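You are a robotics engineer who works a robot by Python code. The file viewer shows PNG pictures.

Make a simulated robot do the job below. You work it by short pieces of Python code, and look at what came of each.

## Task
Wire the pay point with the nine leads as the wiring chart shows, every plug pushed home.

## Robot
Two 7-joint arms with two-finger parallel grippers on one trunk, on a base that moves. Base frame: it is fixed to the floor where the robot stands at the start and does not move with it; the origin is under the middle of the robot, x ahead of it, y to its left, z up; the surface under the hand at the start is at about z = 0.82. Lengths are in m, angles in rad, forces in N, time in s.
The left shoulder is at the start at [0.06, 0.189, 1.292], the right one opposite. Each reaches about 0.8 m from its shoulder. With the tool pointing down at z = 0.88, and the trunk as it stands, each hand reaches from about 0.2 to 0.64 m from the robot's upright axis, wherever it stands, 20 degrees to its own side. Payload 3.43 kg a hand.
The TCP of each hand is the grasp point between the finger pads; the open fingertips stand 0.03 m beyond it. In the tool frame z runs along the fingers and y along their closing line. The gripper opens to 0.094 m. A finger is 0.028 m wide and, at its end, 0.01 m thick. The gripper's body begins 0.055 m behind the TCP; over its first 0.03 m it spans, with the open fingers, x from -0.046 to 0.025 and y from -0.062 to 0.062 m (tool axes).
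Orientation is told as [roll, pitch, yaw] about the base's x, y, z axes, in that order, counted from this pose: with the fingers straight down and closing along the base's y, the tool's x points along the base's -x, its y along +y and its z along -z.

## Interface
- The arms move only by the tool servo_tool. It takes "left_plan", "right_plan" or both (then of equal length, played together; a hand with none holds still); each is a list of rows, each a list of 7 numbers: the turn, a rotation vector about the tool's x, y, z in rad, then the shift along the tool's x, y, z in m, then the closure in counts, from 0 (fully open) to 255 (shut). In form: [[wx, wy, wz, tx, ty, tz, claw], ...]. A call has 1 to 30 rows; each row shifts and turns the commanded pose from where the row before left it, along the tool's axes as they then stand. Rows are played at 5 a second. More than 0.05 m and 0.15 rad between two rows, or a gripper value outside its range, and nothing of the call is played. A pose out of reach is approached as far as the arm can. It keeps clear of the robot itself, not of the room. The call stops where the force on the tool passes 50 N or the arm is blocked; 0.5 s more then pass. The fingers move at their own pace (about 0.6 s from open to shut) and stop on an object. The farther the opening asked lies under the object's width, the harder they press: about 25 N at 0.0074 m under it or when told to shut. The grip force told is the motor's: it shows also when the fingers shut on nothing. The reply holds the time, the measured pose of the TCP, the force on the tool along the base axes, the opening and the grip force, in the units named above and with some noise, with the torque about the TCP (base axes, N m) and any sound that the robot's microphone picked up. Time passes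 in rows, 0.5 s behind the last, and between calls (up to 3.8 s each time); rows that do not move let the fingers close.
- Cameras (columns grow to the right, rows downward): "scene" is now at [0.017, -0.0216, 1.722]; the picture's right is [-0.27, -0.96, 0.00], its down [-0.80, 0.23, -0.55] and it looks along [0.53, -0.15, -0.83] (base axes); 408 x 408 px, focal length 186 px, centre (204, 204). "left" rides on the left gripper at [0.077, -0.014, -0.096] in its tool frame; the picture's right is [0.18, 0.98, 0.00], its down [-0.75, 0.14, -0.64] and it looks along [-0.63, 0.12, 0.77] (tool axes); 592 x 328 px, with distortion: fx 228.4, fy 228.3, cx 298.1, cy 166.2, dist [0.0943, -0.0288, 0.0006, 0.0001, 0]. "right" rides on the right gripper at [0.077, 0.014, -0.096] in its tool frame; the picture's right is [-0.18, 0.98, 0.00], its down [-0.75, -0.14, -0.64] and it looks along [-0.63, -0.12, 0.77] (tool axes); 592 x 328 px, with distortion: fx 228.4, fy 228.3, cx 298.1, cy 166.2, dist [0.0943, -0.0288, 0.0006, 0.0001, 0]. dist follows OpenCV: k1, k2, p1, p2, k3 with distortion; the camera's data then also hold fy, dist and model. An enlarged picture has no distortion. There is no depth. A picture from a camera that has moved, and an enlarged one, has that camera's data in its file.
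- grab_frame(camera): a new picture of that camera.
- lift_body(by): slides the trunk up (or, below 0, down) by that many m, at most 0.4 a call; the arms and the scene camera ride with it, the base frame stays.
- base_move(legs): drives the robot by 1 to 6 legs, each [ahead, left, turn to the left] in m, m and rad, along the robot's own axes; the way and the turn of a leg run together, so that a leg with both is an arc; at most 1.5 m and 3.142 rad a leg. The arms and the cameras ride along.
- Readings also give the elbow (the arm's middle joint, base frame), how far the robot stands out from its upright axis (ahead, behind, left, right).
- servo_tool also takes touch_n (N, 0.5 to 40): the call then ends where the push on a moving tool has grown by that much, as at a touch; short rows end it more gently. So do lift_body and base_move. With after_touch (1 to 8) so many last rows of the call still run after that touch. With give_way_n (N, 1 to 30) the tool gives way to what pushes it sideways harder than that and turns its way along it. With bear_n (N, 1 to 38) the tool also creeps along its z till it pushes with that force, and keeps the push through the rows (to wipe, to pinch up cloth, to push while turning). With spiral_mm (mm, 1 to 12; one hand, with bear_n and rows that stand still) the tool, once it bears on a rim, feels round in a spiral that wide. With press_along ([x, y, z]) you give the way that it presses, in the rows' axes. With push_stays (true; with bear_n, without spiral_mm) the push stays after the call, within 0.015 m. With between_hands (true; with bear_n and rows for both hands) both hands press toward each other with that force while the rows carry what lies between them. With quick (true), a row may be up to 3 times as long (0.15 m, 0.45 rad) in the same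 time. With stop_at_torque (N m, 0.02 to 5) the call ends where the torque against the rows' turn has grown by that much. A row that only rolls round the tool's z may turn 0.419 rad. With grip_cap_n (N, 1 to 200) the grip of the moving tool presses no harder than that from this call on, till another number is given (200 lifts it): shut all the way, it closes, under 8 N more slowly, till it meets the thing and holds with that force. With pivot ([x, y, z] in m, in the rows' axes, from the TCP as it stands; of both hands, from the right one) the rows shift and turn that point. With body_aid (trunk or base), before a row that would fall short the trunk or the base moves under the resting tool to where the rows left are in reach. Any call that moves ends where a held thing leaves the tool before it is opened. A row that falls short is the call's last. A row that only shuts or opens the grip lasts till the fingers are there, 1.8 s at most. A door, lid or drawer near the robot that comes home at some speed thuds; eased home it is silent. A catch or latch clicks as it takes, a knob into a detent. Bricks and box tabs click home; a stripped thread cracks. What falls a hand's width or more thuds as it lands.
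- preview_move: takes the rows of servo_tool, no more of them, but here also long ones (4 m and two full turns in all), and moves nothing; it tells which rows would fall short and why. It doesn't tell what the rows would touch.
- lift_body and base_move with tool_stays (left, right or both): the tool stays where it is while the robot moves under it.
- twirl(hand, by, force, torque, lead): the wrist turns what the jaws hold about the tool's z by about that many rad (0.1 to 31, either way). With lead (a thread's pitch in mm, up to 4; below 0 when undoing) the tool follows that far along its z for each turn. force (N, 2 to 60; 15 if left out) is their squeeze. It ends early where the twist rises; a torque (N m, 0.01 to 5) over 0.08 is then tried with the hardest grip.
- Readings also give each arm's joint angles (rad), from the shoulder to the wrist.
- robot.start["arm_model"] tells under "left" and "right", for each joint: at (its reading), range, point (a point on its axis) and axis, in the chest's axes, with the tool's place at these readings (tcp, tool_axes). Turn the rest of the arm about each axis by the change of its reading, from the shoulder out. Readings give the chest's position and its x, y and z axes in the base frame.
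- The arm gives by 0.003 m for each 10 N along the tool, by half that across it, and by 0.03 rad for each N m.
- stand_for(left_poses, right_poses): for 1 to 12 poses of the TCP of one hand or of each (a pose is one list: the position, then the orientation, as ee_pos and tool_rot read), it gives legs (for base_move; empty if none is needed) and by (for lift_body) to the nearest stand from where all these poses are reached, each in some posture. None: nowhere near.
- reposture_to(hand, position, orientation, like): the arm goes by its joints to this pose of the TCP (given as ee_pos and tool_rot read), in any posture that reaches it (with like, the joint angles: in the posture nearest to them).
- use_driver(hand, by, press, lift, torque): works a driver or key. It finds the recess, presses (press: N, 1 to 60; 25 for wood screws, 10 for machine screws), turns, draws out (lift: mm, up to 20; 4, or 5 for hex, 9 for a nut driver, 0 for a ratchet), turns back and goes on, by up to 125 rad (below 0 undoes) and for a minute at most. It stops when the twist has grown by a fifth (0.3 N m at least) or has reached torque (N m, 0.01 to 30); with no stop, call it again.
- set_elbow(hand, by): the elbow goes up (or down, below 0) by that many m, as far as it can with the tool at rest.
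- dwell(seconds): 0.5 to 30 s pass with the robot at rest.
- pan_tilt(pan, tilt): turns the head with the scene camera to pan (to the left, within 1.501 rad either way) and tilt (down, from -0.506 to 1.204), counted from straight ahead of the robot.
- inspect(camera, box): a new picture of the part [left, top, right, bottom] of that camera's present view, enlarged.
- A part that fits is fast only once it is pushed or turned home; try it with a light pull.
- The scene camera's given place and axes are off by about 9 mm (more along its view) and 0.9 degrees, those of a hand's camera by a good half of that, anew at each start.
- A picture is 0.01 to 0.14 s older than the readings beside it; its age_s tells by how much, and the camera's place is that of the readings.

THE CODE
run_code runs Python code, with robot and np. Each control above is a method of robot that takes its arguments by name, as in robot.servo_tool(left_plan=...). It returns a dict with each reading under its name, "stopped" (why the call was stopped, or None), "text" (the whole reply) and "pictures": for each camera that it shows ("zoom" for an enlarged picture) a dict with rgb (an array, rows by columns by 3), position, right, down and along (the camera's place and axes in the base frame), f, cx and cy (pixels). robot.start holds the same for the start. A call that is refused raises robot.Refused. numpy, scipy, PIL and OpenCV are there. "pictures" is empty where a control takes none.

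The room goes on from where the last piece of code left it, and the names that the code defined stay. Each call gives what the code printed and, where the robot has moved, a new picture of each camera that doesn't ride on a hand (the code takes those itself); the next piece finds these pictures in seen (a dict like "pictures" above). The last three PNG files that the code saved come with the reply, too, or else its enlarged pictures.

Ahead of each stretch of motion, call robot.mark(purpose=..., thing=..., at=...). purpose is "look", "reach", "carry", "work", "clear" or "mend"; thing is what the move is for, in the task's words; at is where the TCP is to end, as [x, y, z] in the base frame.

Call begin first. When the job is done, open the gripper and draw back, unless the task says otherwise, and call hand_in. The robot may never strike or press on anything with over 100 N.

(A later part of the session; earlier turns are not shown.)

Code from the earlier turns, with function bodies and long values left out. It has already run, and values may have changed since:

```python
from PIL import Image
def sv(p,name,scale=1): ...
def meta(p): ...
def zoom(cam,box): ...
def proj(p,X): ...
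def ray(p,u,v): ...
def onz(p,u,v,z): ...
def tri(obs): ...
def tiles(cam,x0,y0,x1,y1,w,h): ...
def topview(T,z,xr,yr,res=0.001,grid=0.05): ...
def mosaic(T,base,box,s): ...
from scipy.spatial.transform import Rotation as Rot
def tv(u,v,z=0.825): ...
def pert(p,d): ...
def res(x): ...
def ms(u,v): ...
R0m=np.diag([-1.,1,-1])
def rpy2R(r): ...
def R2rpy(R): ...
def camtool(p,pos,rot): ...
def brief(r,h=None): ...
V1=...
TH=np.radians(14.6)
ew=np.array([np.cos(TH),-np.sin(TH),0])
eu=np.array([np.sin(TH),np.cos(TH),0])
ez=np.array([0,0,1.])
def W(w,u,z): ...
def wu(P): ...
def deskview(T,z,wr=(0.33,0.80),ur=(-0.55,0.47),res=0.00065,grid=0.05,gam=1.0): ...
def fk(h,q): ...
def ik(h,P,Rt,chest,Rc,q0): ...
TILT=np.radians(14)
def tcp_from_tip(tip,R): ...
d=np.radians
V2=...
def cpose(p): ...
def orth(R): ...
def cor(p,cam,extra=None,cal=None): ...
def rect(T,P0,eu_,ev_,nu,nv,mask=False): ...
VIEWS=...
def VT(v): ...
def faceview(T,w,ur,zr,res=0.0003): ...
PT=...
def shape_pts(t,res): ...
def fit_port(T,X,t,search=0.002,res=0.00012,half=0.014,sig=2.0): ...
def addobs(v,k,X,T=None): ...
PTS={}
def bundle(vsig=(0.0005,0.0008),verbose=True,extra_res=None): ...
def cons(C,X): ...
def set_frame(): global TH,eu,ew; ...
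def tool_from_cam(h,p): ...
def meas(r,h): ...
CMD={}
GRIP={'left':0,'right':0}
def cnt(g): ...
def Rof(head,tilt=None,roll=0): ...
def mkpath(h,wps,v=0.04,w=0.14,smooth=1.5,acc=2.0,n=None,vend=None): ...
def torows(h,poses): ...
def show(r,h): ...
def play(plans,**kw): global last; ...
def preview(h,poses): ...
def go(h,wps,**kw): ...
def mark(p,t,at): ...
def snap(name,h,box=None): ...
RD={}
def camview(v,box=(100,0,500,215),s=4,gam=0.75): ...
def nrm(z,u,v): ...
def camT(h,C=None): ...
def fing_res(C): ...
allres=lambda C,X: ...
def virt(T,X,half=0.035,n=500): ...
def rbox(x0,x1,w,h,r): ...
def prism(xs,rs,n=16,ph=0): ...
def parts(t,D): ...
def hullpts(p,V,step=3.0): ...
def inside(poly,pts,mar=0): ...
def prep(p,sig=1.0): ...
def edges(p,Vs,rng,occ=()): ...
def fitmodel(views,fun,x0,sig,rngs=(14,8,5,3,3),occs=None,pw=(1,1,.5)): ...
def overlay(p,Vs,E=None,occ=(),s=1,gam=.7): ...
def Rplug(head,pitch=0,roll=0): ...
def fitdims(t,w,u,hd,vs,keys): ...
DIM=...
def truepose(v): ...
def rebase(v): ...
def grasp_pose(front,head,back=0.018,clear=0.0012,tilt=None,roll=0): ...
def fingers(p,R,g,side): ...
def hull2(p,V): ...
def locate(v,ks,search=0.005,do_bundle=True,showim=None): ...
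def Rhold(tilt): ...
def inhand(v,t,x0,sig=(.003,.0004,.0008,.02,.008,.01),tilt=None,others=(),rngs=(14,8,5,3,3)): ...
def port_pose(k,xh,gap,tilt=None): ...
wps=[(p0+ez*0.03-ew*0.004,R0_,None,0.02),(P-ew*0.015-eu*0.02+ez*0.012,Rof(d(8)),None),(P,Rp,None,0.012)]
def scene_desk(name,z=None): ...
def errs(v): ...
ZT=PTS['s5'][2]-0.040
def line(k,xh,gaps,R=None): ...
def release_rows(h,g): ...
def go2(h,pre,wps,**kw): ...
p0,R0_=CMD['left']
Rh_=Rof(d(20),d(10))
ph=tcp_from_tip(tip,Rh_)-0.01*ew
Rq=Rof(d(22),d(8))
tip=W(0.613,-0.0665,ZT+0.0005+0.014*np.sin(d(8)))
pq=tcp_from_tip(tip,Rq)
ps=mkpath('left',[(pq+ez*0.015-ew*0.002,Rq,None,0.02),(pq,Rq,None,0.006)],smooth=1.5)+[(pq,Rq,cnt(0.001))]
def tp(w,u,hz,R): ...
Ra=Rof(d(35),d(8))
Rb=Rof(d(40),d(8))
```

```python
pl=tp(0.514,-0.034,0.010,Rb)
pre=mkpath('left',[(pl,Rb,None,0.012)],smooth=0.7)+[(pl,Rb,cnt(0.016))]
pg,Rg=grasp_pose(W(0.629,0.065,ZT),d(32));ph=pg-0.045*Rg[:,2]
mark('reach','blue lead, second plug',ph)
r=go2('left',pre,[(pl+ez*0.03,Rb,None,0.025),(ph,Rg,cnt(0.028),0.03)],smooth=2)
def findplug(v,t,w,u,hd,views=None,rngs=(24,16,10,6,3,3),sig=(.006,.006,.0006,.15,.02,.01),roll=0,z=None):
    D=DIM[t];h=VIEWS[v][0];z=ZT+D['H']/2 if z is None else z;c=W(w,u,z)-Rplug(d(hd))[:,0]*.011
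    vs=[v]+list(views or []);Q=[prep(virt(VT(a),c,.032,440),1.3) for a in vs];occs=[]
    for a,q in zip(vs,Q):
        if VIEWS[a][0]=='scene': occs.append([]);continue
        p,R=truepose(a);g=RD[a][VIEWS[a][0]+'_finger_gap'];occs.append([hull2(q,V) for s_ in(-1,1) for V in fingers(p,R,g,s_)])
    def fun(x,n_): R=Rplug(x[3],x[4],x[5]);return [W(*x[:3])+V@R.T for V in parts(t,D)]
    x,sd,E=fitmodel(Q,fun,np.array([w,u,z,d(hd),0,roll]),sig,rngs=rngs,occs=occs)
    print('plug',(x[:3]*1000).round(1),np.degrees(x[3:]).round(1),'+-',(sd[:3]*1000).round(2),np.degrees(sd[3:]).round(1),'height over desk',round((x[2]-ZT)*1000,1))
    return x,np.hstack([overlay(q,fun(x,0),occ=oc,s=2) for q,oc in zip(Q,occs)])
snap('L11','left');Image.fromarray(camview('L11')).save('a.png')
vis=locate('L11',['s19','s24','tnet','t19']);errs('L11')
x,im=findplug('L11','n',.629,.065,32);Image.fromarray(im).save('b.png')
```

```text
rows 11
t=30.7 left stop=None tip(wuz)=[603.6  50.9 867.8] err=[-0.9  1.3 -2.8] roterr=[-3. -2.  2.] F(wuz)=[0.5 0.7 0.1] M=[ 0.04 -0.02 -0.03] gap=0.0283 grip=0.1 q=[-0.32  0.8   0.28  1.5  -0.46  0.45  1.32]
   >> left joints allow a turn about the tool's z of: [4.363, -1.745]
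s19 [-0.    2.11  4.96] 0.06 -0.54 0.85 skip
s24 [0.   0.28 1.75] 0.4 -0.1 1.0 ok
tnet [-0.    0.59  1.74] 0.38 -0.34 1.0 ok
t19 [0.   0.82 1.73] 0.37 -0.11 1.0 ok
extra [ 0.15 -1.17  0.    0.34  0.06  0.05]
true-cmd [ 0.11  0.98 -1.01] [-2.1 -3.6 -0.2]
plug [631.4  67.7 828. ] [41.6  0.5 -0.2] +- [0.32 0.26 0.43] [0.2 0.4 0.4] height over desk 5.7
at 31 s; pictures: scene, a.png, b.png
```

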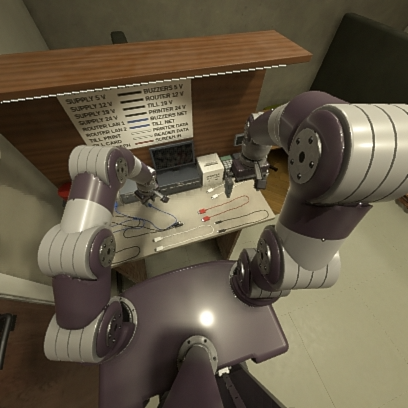

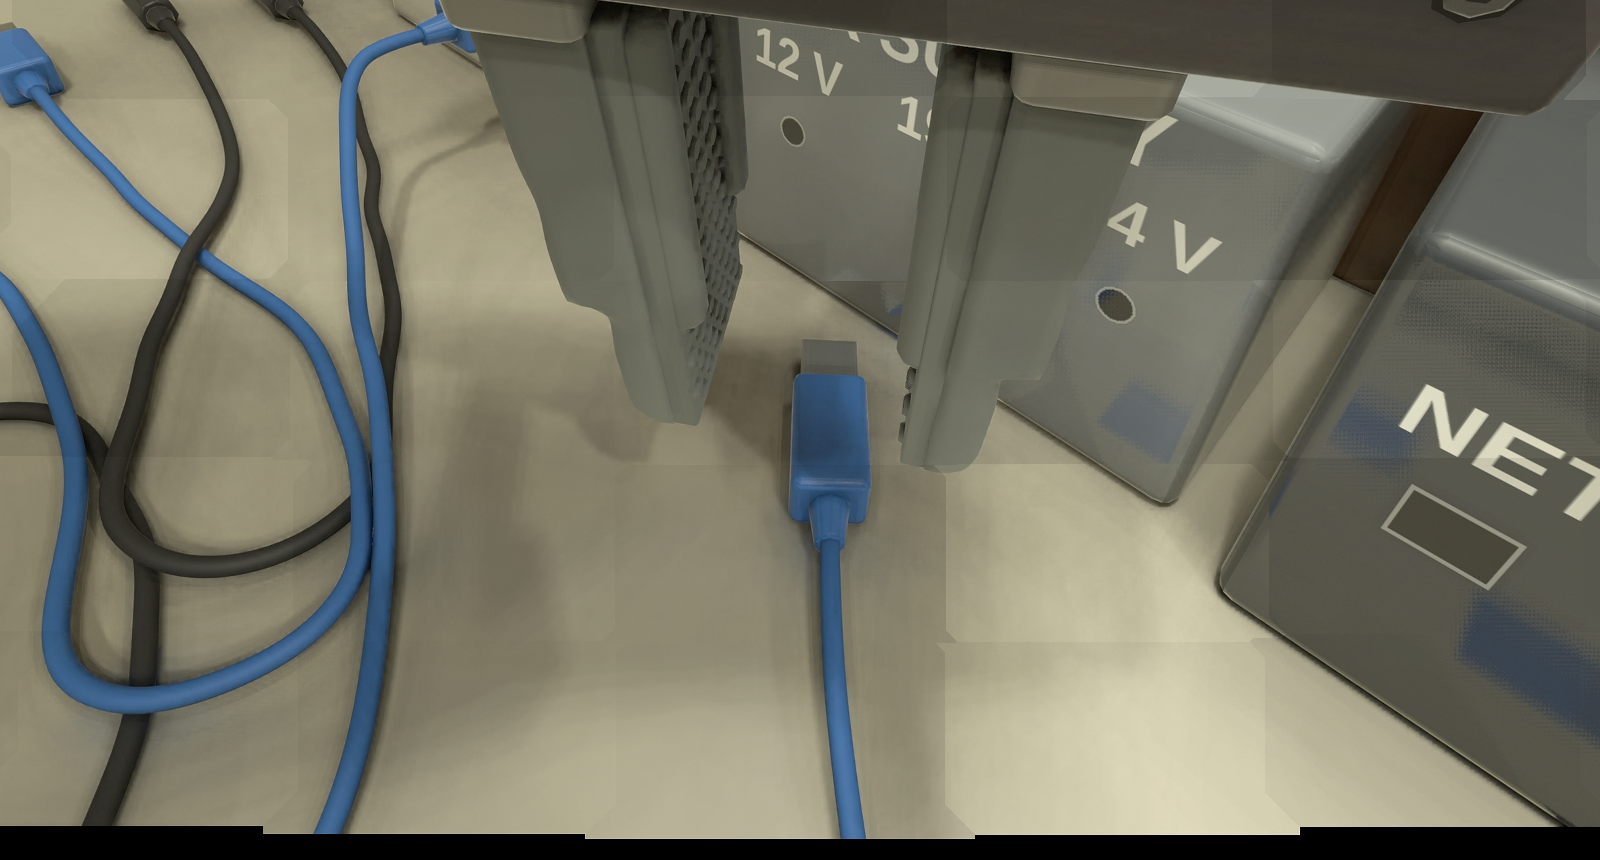

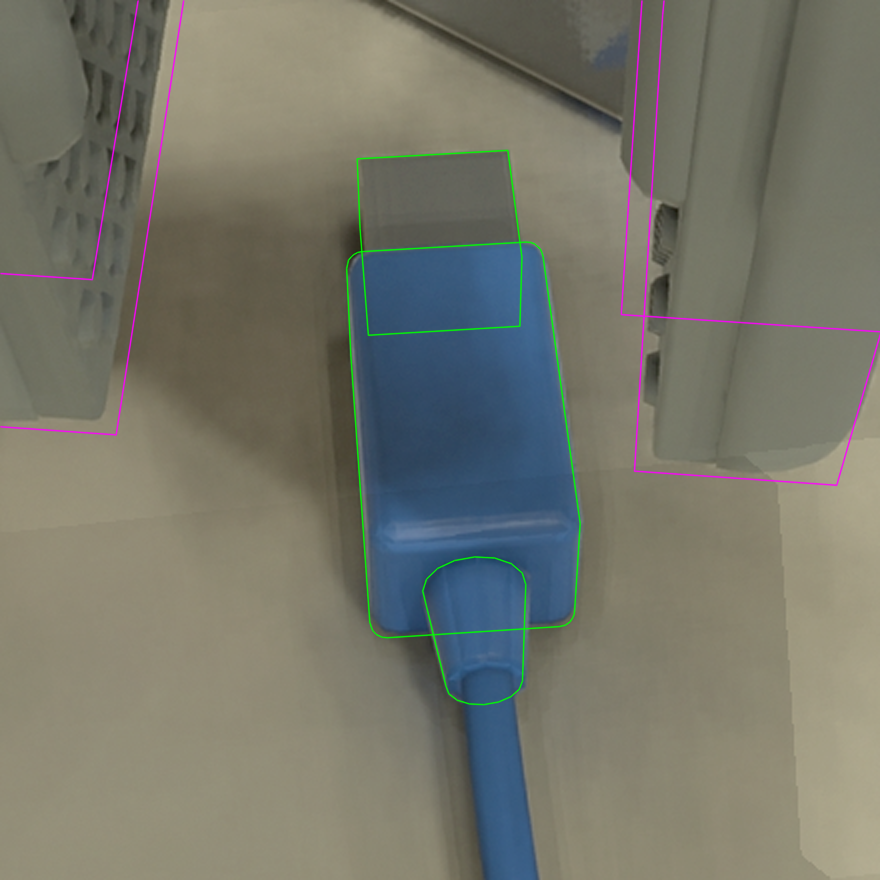

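```python
def rebase(v,gain=1.0):
    h=VIEWS[v][0];p,R=truepose(v);e=p-CMD[h][0];w_=Rot.from_matrix(R@CMD[h][1].T).as_rotvec();print('true-cmd',(wu(e)*1000).round(2),(wu(w_)*1000).round(1))
    CMD[h]=(CMD[h][0]+gain*e,Rot.from_rotvec(gain*w_).as_matrix()@CMD[h][1])
rebase('L11',0.7)
def xh_nom(x,pg,R,tilt=None):
    Rh=R@Rhold(TILT if tilt is None else tilt);o=Rh.T@(W(*x[:3])-(pg+.03*R[:,2]));return np.array([o[0],0,o[2],0,0,0])
def grip_rows(h,pg,R,slow=0.008):
    return mkpath(h,[(pg-0.018*R[:,2],R,None,0.018),(pg,R,None,slow)],smooth=1.3)+[(pg,R,255)]
pg,Rg=grasp_pose(W(*x[:3]),x[3],back=0.019,clear=0.0018);xh=xh_nom(x,pg,Rg);print(xh)
mark('reach','blue lead, second plug',pg)
r=play({'left':grip_rows('left',pg,Rg)})
assert 0.012<r['left_finger_gap']<0.016
P,Rp=port_pose('tnet',xh,0.008)
mark('carry','blue lead to TILL NET',P)
r=go('left',[(pg+ez*0.025-ew*0.012,Rg,None,0.02),(P-ew*0.018+eu*0.01+ez*0.003,Rof(d(3)),None,0.025),(P-ew*0.012,Rp,None,0.01),(P,Rp,None,0.006)],smooth=2)
snap('L12','left');Image.fromarray(camview('L12')).save('a.png')
vis=locate('L12',['s5','s12','s19','s24','t19','tprint','tcard','tscr']);errs('L12')
xh,im=inhand('L12','n',xh);Image.fromarray(im).save('b.png');print((wu(PTS['tnet'])*1000).round(1))
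```

```text
true-cmd [ 0.11  0.98 -1.01] [-2.1 -3.6 -0.2]
[0.019      0.         0.00049696 0.         0.         0.        ]
t=32.6 left stop=None tip(wuz)=[617.2  55.6 827.9] err=[-0.   0.6  0.4] roterr=[-2. -1. -1.] F(wuz)=[-0.1  0.7 -0.2] M=[0.01 0.02 0.  ] gap=0.0141 grip=25.4 q=[-0.32  0.95  0.28  1.35 -0.47  0.48  1.49]
   >> left joints allow a turn about the tool's z of: [4.538, -1.571]
t=35.2 left stop=None tip(wuz)=[609.2 -30.5 860.9] err=[-1.7  0.8 -1.2] roterr=[-4. -3. -6.] F(wuz)=[ 0.6  0.8 -1.4] M=[ 0.   -0.01  0.01] gap=0.0141 grip=25.3 q=[-0.43  0.89  0.22  1.44 -0.29  0.38  0.72]
   >> left joints allow a turn about the tool's z of: [3.665, -2.269]
s5 [ 0.   -0.44 -0.51] 0.38 -0.09 1.0 ok
s12 [ 0.   -0.42 -0.58] 0.38 -0.07 1.0 ok
s19 [ 0.   -0.41 -0.67] 0.38 -0.08 1.0 ok
s24 [ 0.    0.2  -0.83] 0.19 -0.55 0.83 skip
t19 [-0.   -0.34 -0.88] 0.38 -0.09 1.0 ok
tprint [ 0.   -0.31 -0.94] 0.39 -0.16 1.0 ok
tcard [ 0.   -0.27 -1.08] 0.4 -0.18 1.0 ok
tscr [ 0.   -0.29 -1.08] 0.4 -0.18 1.0 ok
extra [ 0.29  0.65 -0.47  0.02 -0.29 -0.98]
true-cmd [-1.14 -0.24 -0.49] [-0.8 -3.4 -5. ]
inhand [19.72 -0.16 -0.22 -4.89  5.75 -5.59] +- [0.56 0.11 0.49 8.9  2.74 8.19] front [629.5 -31.7 861.5]
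[649.3 -31.2 862.5]
at 35 s; pictures: scene, a.png, b.png
```

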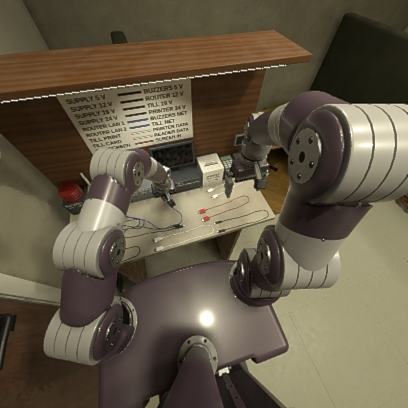

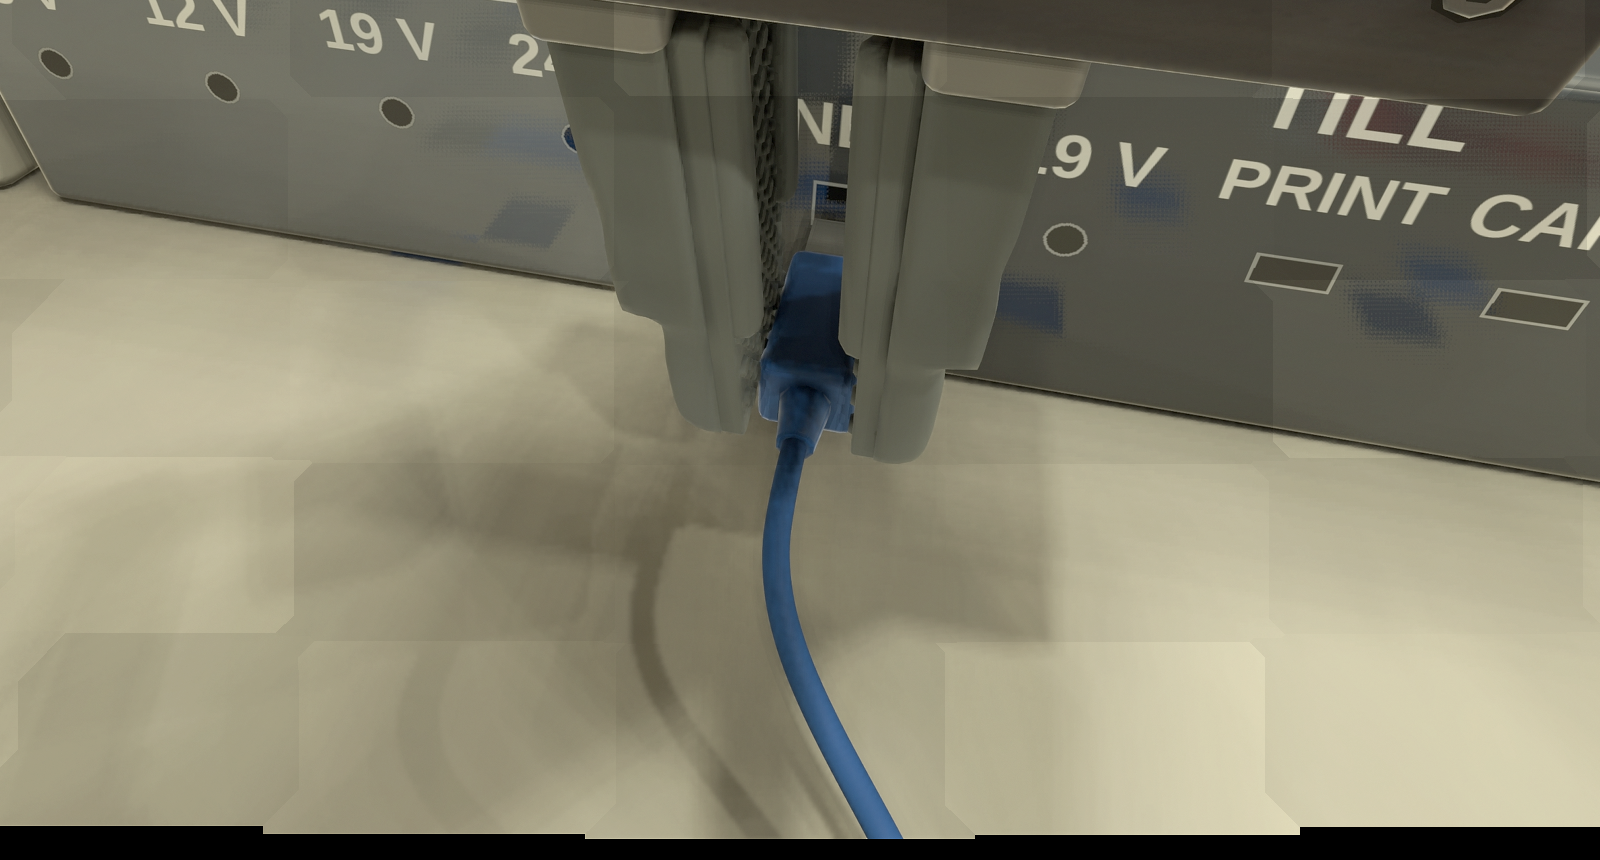

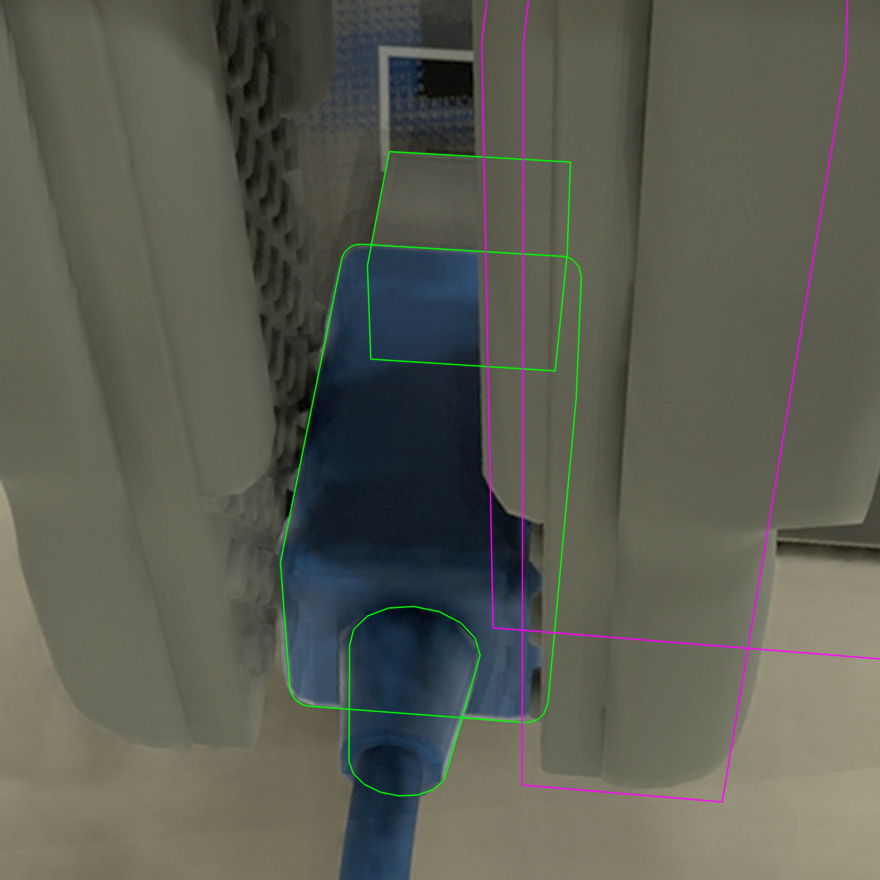

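```python
xh[3:]*=0.5
rebase('L12',1.0)
mark('work','blue plug into TILL NET',port_pose('tnet',xh,-0.0115)[0])
r=play({'left':line('tnet',xh,[.006,.0035,.002])})
snap('L13','left');vis=locate('L13',['s5','s12','s19','t19','tprint','tcard','tscr']);errs('L13')
def tipoff(v,k,xh,tilt=None):
    p,R=truepose(v);Rh=R@Rhold(TILT if tilt is None else tilt);B=Rh@Rot.from_euler('xyz',[xh[5],xh[3],xh[4]]).as_matrix()
    e=wu(p+.03*R[:,2]+Rh@xh[:3]+B[:,0]*DIM[PT[k]]['l']-PTS[k]);print('plug tip - port (mm)',(e*1000).round(2),'angles',np.degrees(Rot.from_matrix(Rplug(0).T@B).as_rotvec()).round(2));return e
e=tipoff('L13','tnet',xh)
```

```text
true-cmd [-1.14 -0.24 -0.49] [-0.8 -3.4 -5. ]
t=36.3 left stop=None tip(wuz)=[616.1 -29.7 862.9] err=[0.1 1.3 0.1] roterr=[-0.  2. -2.] F(wuz)=[-0.9  0.6  0.2] M=[ 0.   -0.01 -0.02] gap=0.0140 grip=25.2 q=[-0.42  0.91  0.2   1.41 -0.26  0.42  0.68]
   >> left joints allow a turn about the tool's z of: [3.665, -2.269]
s5 [-0.    1.47 -0.13] 0.36 -0.07 1.0 ok
s12 [-0.    1.3  -0.06] 0.38 -0.07 1.0 ok
s19 [-0.    1.14  0.05] 0.37 -0.07 1.0 ok
t19 [0.   0.86 0.34] 0.38 -0.08 1.0 ok
tprint [0.   0.87 0.48] 0.39 -0.18 1.0 ok
tcard [-0.    0.9   0.51] 0.39 -0.15 1.0 ok
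tscr [-0.    0.91  0.6 ] 0.4 -0.18 1.0 ok
extra [-0.76 -0.33  0.25 -0.09 -0.31  1.28]
true-cmd [0.85 0.93 0.23] [-0.5  4.5 -1.9]
plug tip - port (mm) [-1.31  0.76  0.04] angles [-0.03  0.26 -0.11]
at 36 s; pictures: scene, 790_zoom.png, 791_zoom.png, 792_zoom.png
```

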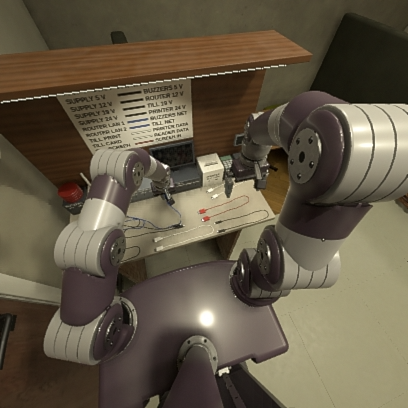

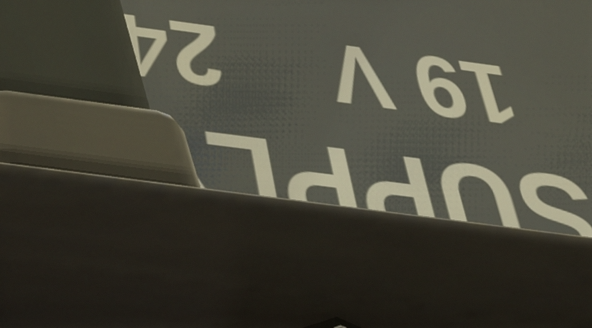

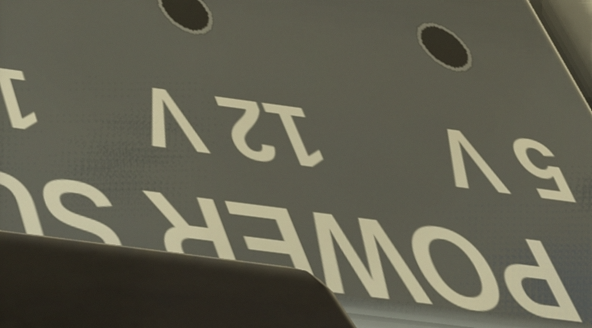

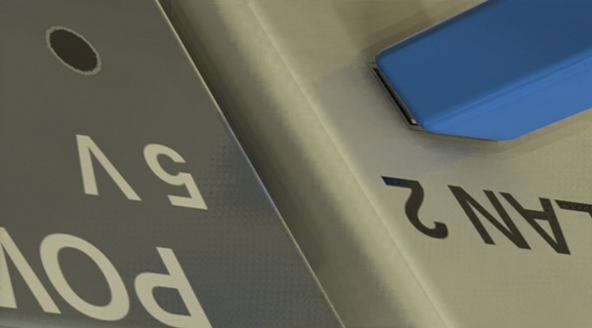

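```python
def push(h,k,xh,tilt=None,over=0.0038,touch=13):
    l_=DIM[PT[k]]['l'];gs=[.0012,0,-.0015]+list(np.arange(-.0035,-l_+.0005,-.002))+list(-l_-np.arange(0,over+1e-4,.00125))
    ps=[(*port_pose(k,xh,g,tilt),255) for g in gs]
    return play({h:ps},touch_n=touch)
def pull(h,k,xh,tilt=None,by=0.0014):
    l_=DIM[PT[k]]['l'];P,Rp=port_pose(k,xh,-l_+by,tilt)
    r=play({h:[(P+ew*0.002,Rp,255),(P,Rp,255),(P,Rp,255)]});print('mean force',wu(r[h+'_mean force']).round(1) if h+'_mean force' in r else None);return r
rebase('L13',0.7)
r=push('left','tnet',xh)
snapped='snap' in r['text'] or 'click' in r['text']
if snapped: r=pull('left','tnet',xh)
snap('L14','left');vis=locate('L14',['s5','s12','s19','t19','tprint','tcard','tscr']);errs('L14');e=tipoff('L14','tnet',xh)
Image.fromarray(camview('L14')).save('a.png');Image.fromarray(scene_desk('S14')).save('b.png')
```

```text
true-cmd [0.85 0.93 0.23] [-0.5  4.5 -1.9]
t=38.8 left stop=None tip(wuz)=[628.2 -29.8 863.2] err=[-4.9  1.1  0.5] roterr=[ 2. 10.  7.] F(wuz)=[-10.9  -0.3   1.3] M=[-0.04  0.28 -0.05] gap=0.0140 grip=24.7 q=[-0.41  0.96  0.17  1.34 -0.22  0.48  0.64]
   >> left joints allow a turn about the tool's z of: [3.665, -2.269] | heard: snap
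t=39.8 left stop=None tip(wuz)=[628.1 -29.8 862.8] err=[-0.1  1.1 -0. ] roterr=[-3. -0.  8.] F(wuz)=[ 2.4  0.4 -0.8] M=[ 0.02 -0.03 -0.04] gap=0.0140 grip=25.0 q=[-0.42  0.94  0.18  1.36 -0.25  0.45  0.67]
   >> left joints allow a turn about the tool's z of: [3.665, -2.269]
mean force None
s5 [ 0.    1.92 -1.73] 0.36 -0.04 1.0 ok
s12 [ 0.    1.42 -1.74] 0.37 -0.05 1.0 ok
s19 [ 0.    0.92 -1.73] 0.37 -0.05 1.0 ok
t19 [-0.   -0.61 -1.87] 0.35 -0.05 1.0 ok
tprint [-0.   -1.05 -1.86] 0.39 -0.12 1.0 ok
tcard [-0.   -1.47 -1.86] 0.38 -0.12 1.0 ok
tscr [-0.   -1.81 -1.86] 0.28 -0.12 0.71 skip
extra [ 0.05  1.16  0.66 -0.21 -0.41 -0.14]
true-cmd [ 1.03 -0.34 -0.08] [-0.9 -2.6  8.2]
plug tip - port (mm) [11.3  -0.03  0.19] angles [-0.05 -0.15  0.47]
at 40 s; pictures: scene, a.png, b.png
```

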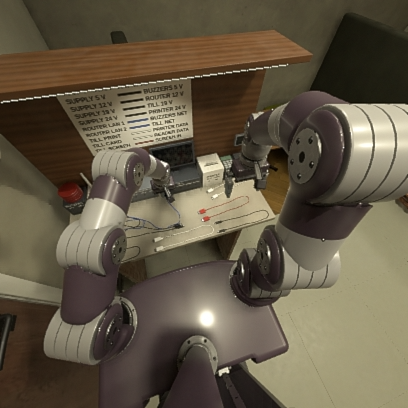

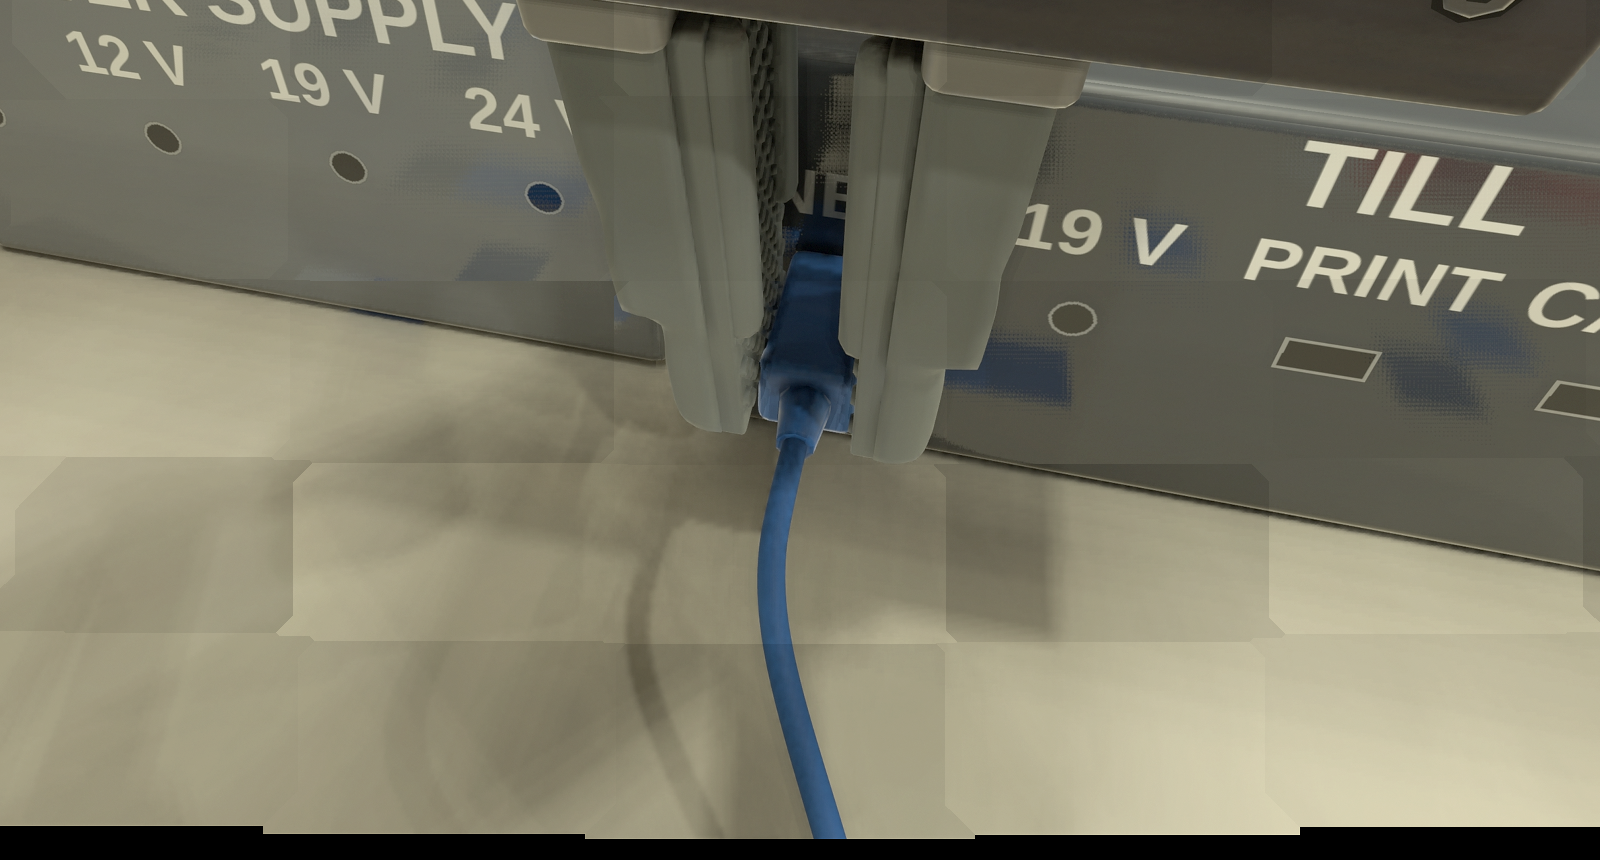

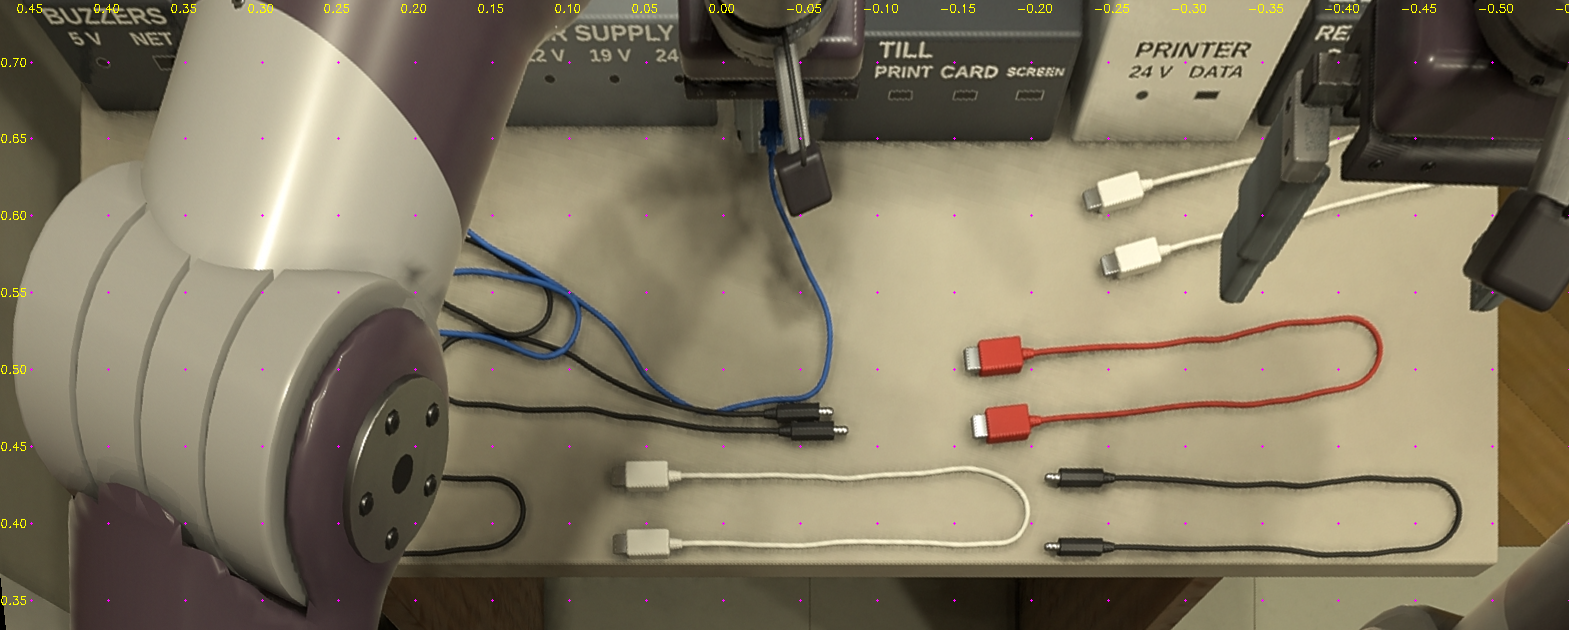

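```python
def Rof(head,tilt=None,roll=0):
    return Rot.from_euler('z',head-TH).as_matrix()@Rot.from_euler('x',roll).as_matrix()@Rot.from_euler('y',-(TILT if tilt is None else tilt)).as_matrix()@R0m
def grasp_pose(front,head,back=0.018,clear=0.0012,tilt=None,roll=0,H=0.01):
    tl=TILT if tilt is None else tilt;R=Rof(head,tl,roll);c=np.array(front)-Rplug(head)[:,0]*back;c[2]=ZT+H/2
    up=Rplug(head,0,roll)[:,2];zt=ZT+clear+0.014*np.sin(tl)+abs(np.sin(roll))*0.014
    tip=c+up*(zt-c[2])/up[2]
    return tcp_from_tip(tip,R),R
x,im=findplug('L5','c',.630,.351,86,views=['L2']);Image.fromarray(im).save('a.png')
TC=d(10)
pg,Rg=grasp_pose(W(*x[:3]),x[3],back=0.018,clear=0.0008,tilt=TC,roll=d(-8),H=.0103);ph=pg-0.045*Rg[:,2]
p0,R0_=CMD['left']
mark('reach','black lead for the 12 V line, far plug',ph)
wps=[(p0+ez*0.035-ew*0.015,R0_,None,0.02),(ph-eu*0.07+ez*0.022-ew*0.005,Rof(d(75),TC,d(-8)),cnt(0.022)),(ph,Rg,cnt(0.022),0.025)]
r=go2('left',release_rows('left',0.025),wps,v=.04,smooth=2)
snap('L15','left');Image.fromarray(camview('L15')).save('b.png')
vis=locate('L15',['b5','bnet','r12']);errs('L15')
x,im=findplug('L15','c',x[0],x[1],np.degrees(x[3]));Image.fromarray(im).save('c.png')
```

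```text
Traceback (most recent call last):
  File "code32", line 9, in <module>
    x,im=findplug('L5','c',.630,.351,86,views=['L2']);Image.fromarray(im).save('a.png')
         ~~~~~~~~^^^^^^^^^^^^^^^^^^^^^^^^^^^^^^^^^^^^
  File "code28", line 12, in findplug
    p,R=truepose(a);g=RD[a][VIEWS[a][0]+'_finger_gap'];occs.append([hull2(q,V) for s_ in(-1,1) for V in fingers(p,R,g,s_)])
                      ~~^^^
KeyError: 'L2'
at 40 s; pictures: none, as the robot has not moved
```

```python
RD.update(L2=V2['last'],R2=V2['last'],R1=V1['last'],L0=robot.start,R0=robot.start)
x,im=findplug('L5','c',.630,.351,86,views=['L2']);Image.fromarray(im).save('a.png')
assert abs(x[0]-.63)<.005 and abs(x[1]-.351)<.006
TC=d(10)
pg,Rg=grasp_pose(W(*x[:3]),x[3],back=0.018,clear=0.0008,tilt=TC,roll=d(-8),H=.0103);ph=pg-0.045*Rg[:,2]
p0,R0_=CMD['left']
mark('reach','black lead for the 12 V line, far plug',ph)
wps=[(p0+ez*0.035-ew*0.015,R0_,None,0.02),(ph-eu*0.07+ez*0.022-ew*0.005,Rof(d(75),TC,d(-8)),cnt(0.022)),(ph,Rg,cnt(0.022),0.025)]
r=go2('left',release_rows('left',0.025),wps,v=.04,smooth=2)
snap('L15','left');Image.fromarray(camview('L15')).save('b.png')
vis=locate('L15',['b5','bnet','r12']);errs('L15')
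x,im=findplug('L15','c',x[0],x[1],np.degrees(x[3]));Image.fromarray(im).save('c.png')
```

```text
plug [632.5 351.2 826.7] [85.3  0.3 -0.2] +- [0.22 0.19 0.25] [0.4 0.5 0.6] height over desk 4.4
rows 18
t=44.2 left stop=None tip(wuz)=[622.4 327.2 870.9] err=[-1.8  1.5 -0.4] roterr=[-5.  2.  0.] F(wuz)=[0.1 0.5 0. ] M=[0.02 0.04 0.02] gap=0.0219 grip=0.1 q=[ 0.28  0.83  0.29  1.4  -0.27  0.46  1.49]
   >> left joints allow a turn about the tool's z of: [4.538, -1.396]
b5 [ 0.   -4.35 -4.48] 0.03 -0.29 0.94 skip
bnet [-0.    1.55 -0.42] 0.27 -0.34 1.0 ok
r12 [-0.    1.62 -0.11] 0.3 -0.06 1.0 ok
extra [ 0.28 -0.51 -1.33  0.05 -0.11  0.07]
true-cmd [-1.46  0.71 -0.37] [-4.7  3.8  0.4]
plug [632.4 350.7 827.8] [86.4  0.3  0.3] +- [0.11 0.39 0.49] [0.3 0.8 0.6] height over desk 5.4
at 44 s; pictures: scene, a.png, b.png, c.png
```

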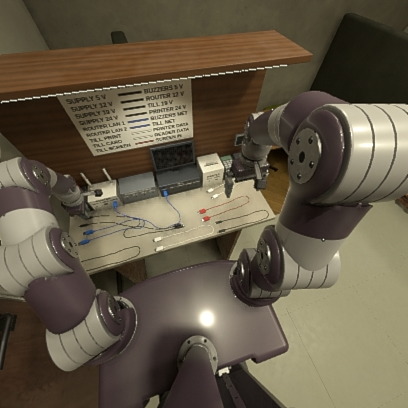

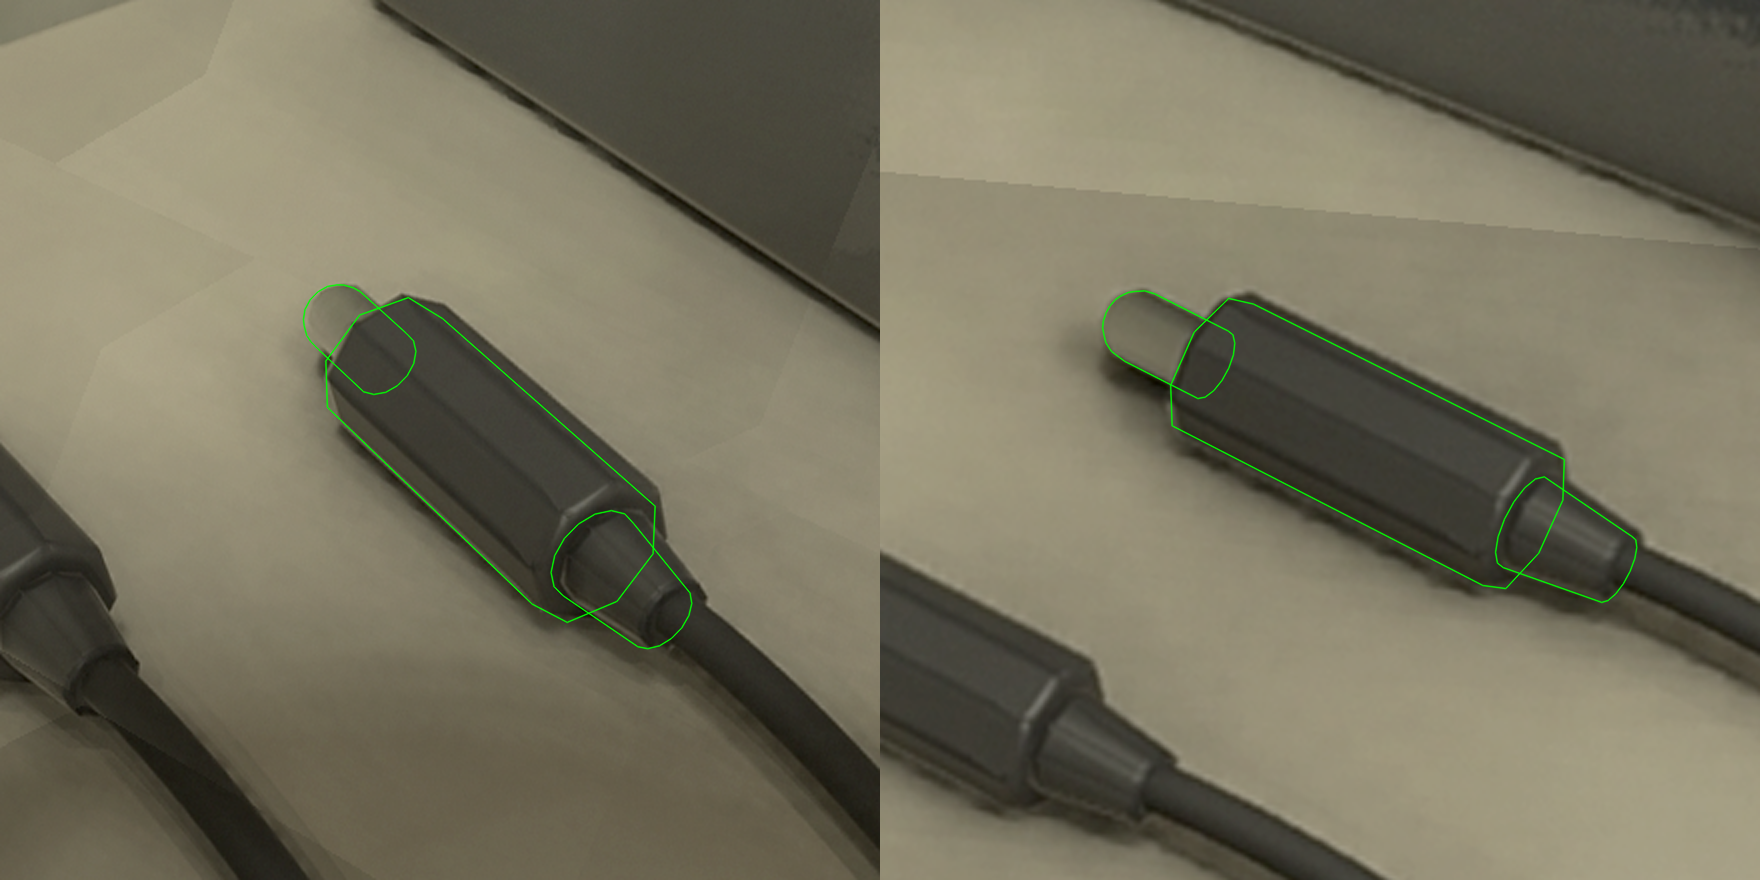

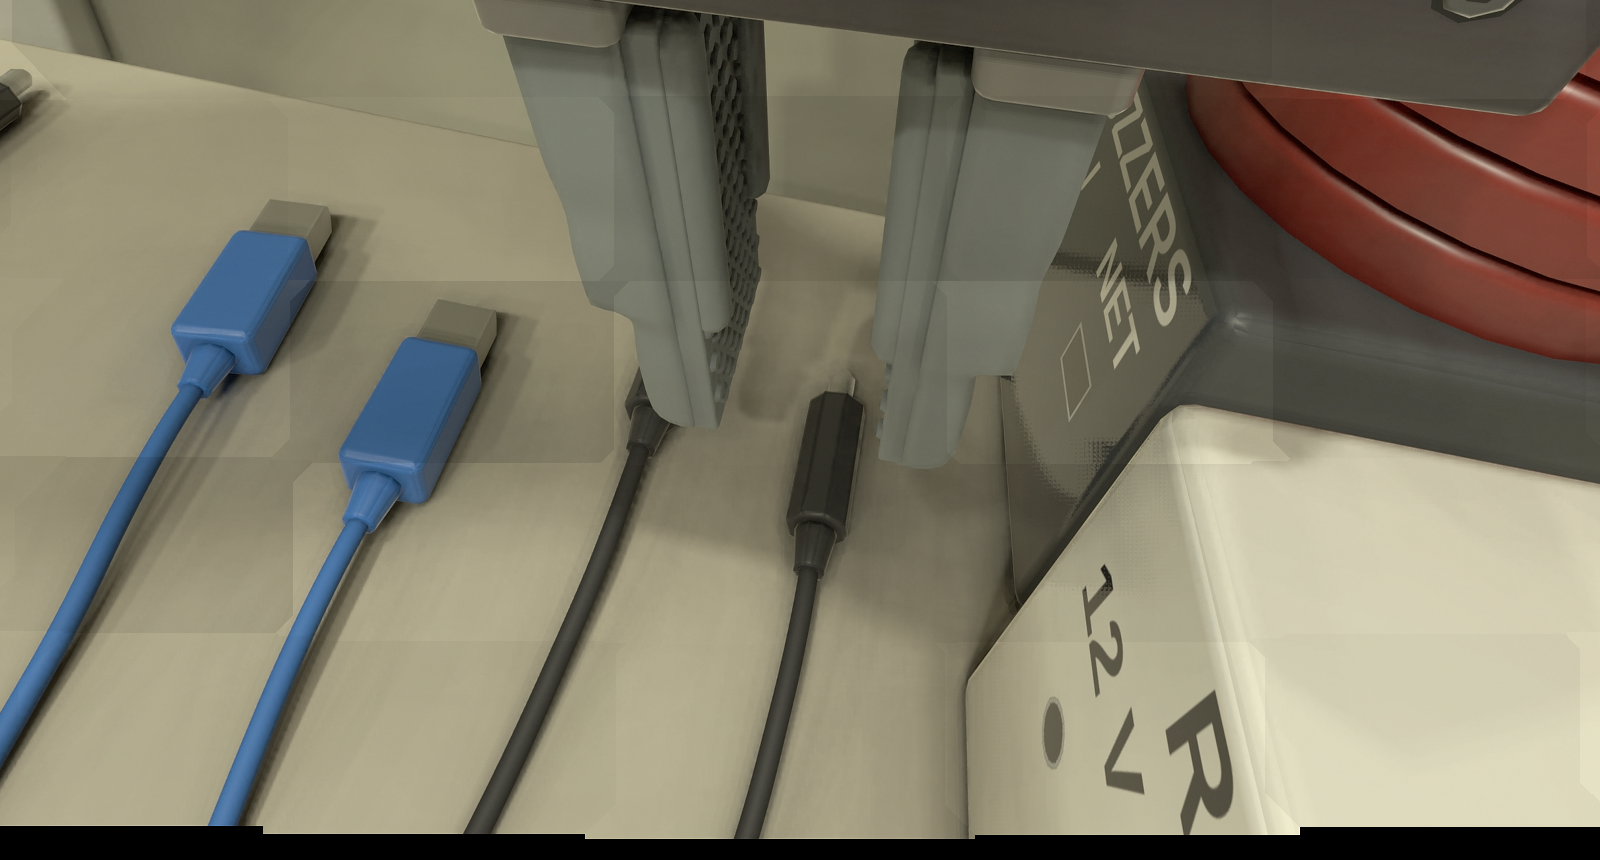

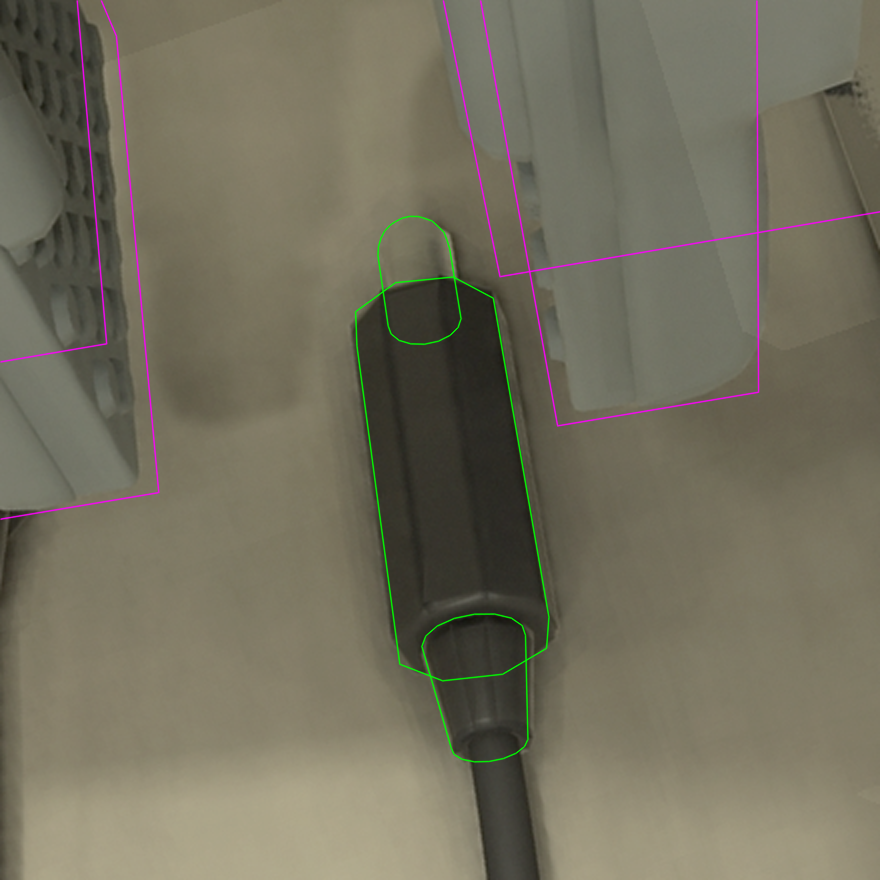

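```python
def parts(t,D):
    if t=='c':
        rr=D['w']/2;an=np.linspace(0,np.pi/2,6);Rb=D['W']/2/np.cos(np.pi/D['n'])
        body=prism([-D['L'],-D['L']+.0008,-.0002,0],[Rb-.0008,Rb,Rb,Rb-.0002],D['n'],D['ph']);tong=prism([0]+list(D['l']-rr+rr*np.sin(an)),[rr]+list(rr*np.cos(an)+1e-5))
    else:
        body=rbox(-D['L'],0,D['W'],D['H'],D['r']);tong=rbox(0,D['l'],D['w'],D['h'],0)
    rel=prism([-D['L'],-D['L']-D.get('rl',.008)],[D.get('r0',.0036),D.get('r1',.0026)])
    return [body,tong,rel]
def fitdims(t,x0,vs,keys,rngs=(10,8,5,3,3)):
    D=DIM[t];D.setdefault('r0',.0036);D.setdefault('r1',.0026);D.setdefault('rl',.008);c=W(*x0[:3])-Rplug(x0[3])[:,0]*.011
    views=[prep(virt(VT(v),c,.028,440),1.2) for v in vs];occs=[]
    for a,q in zip(vs,views):
        p,R=truepose(a);g=RD[a][VIEWS[a][0]+'_finger_gap'];occs.append([hull2(q,V) for s_ in(-1,1) for V in fingers(p,R,g,s_)])
    def fun(x,n_):
        DD=dict(D);DD.update(zip(keys,x[6:]));R=Rplug(*x[3:6]);return [W(*x[:3])+V@R.T for V in parts(t,DD)]
    x,sd,E=fitmodel(views,fun,np.r_[x0[:6],[D[k] for k in keys]],[.002,.002,.002,.05,.02,.2 if t=='c' else .01]+[.001]*len(keys),rngs=rngs,occs=occs)
    print(t,(x[:3]*1000).round(1),np.degrees(x[3:6]).round(1),{k:round(float(a)*1000,2) for k,a in zip(keys,x[6:])},(sd*1000).round(2))
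    return x,np.hstack([overlay(p,fun(x,0),s=1.2) for p in views])
DIM['c']['W']=.0112
xx,im=fitdims('c',x,['L15','L5','L2'],['L','W','r0','r1','rl']);Image.fromarray(im).save('a.png')
```

```text
c [632.6 351.4 826.6] [86.3  0.2 -6.7] {'L': 28.14, 'W': 10.88, 'r0': 3.67, 'r1': 2.7, 'rl': 7.71} [ 0.05  0.06  0.08  2.94  4.64 20.57  0.13  0.06  0.24  0.17  0.25]
at 44 s; pictures: a.png
```

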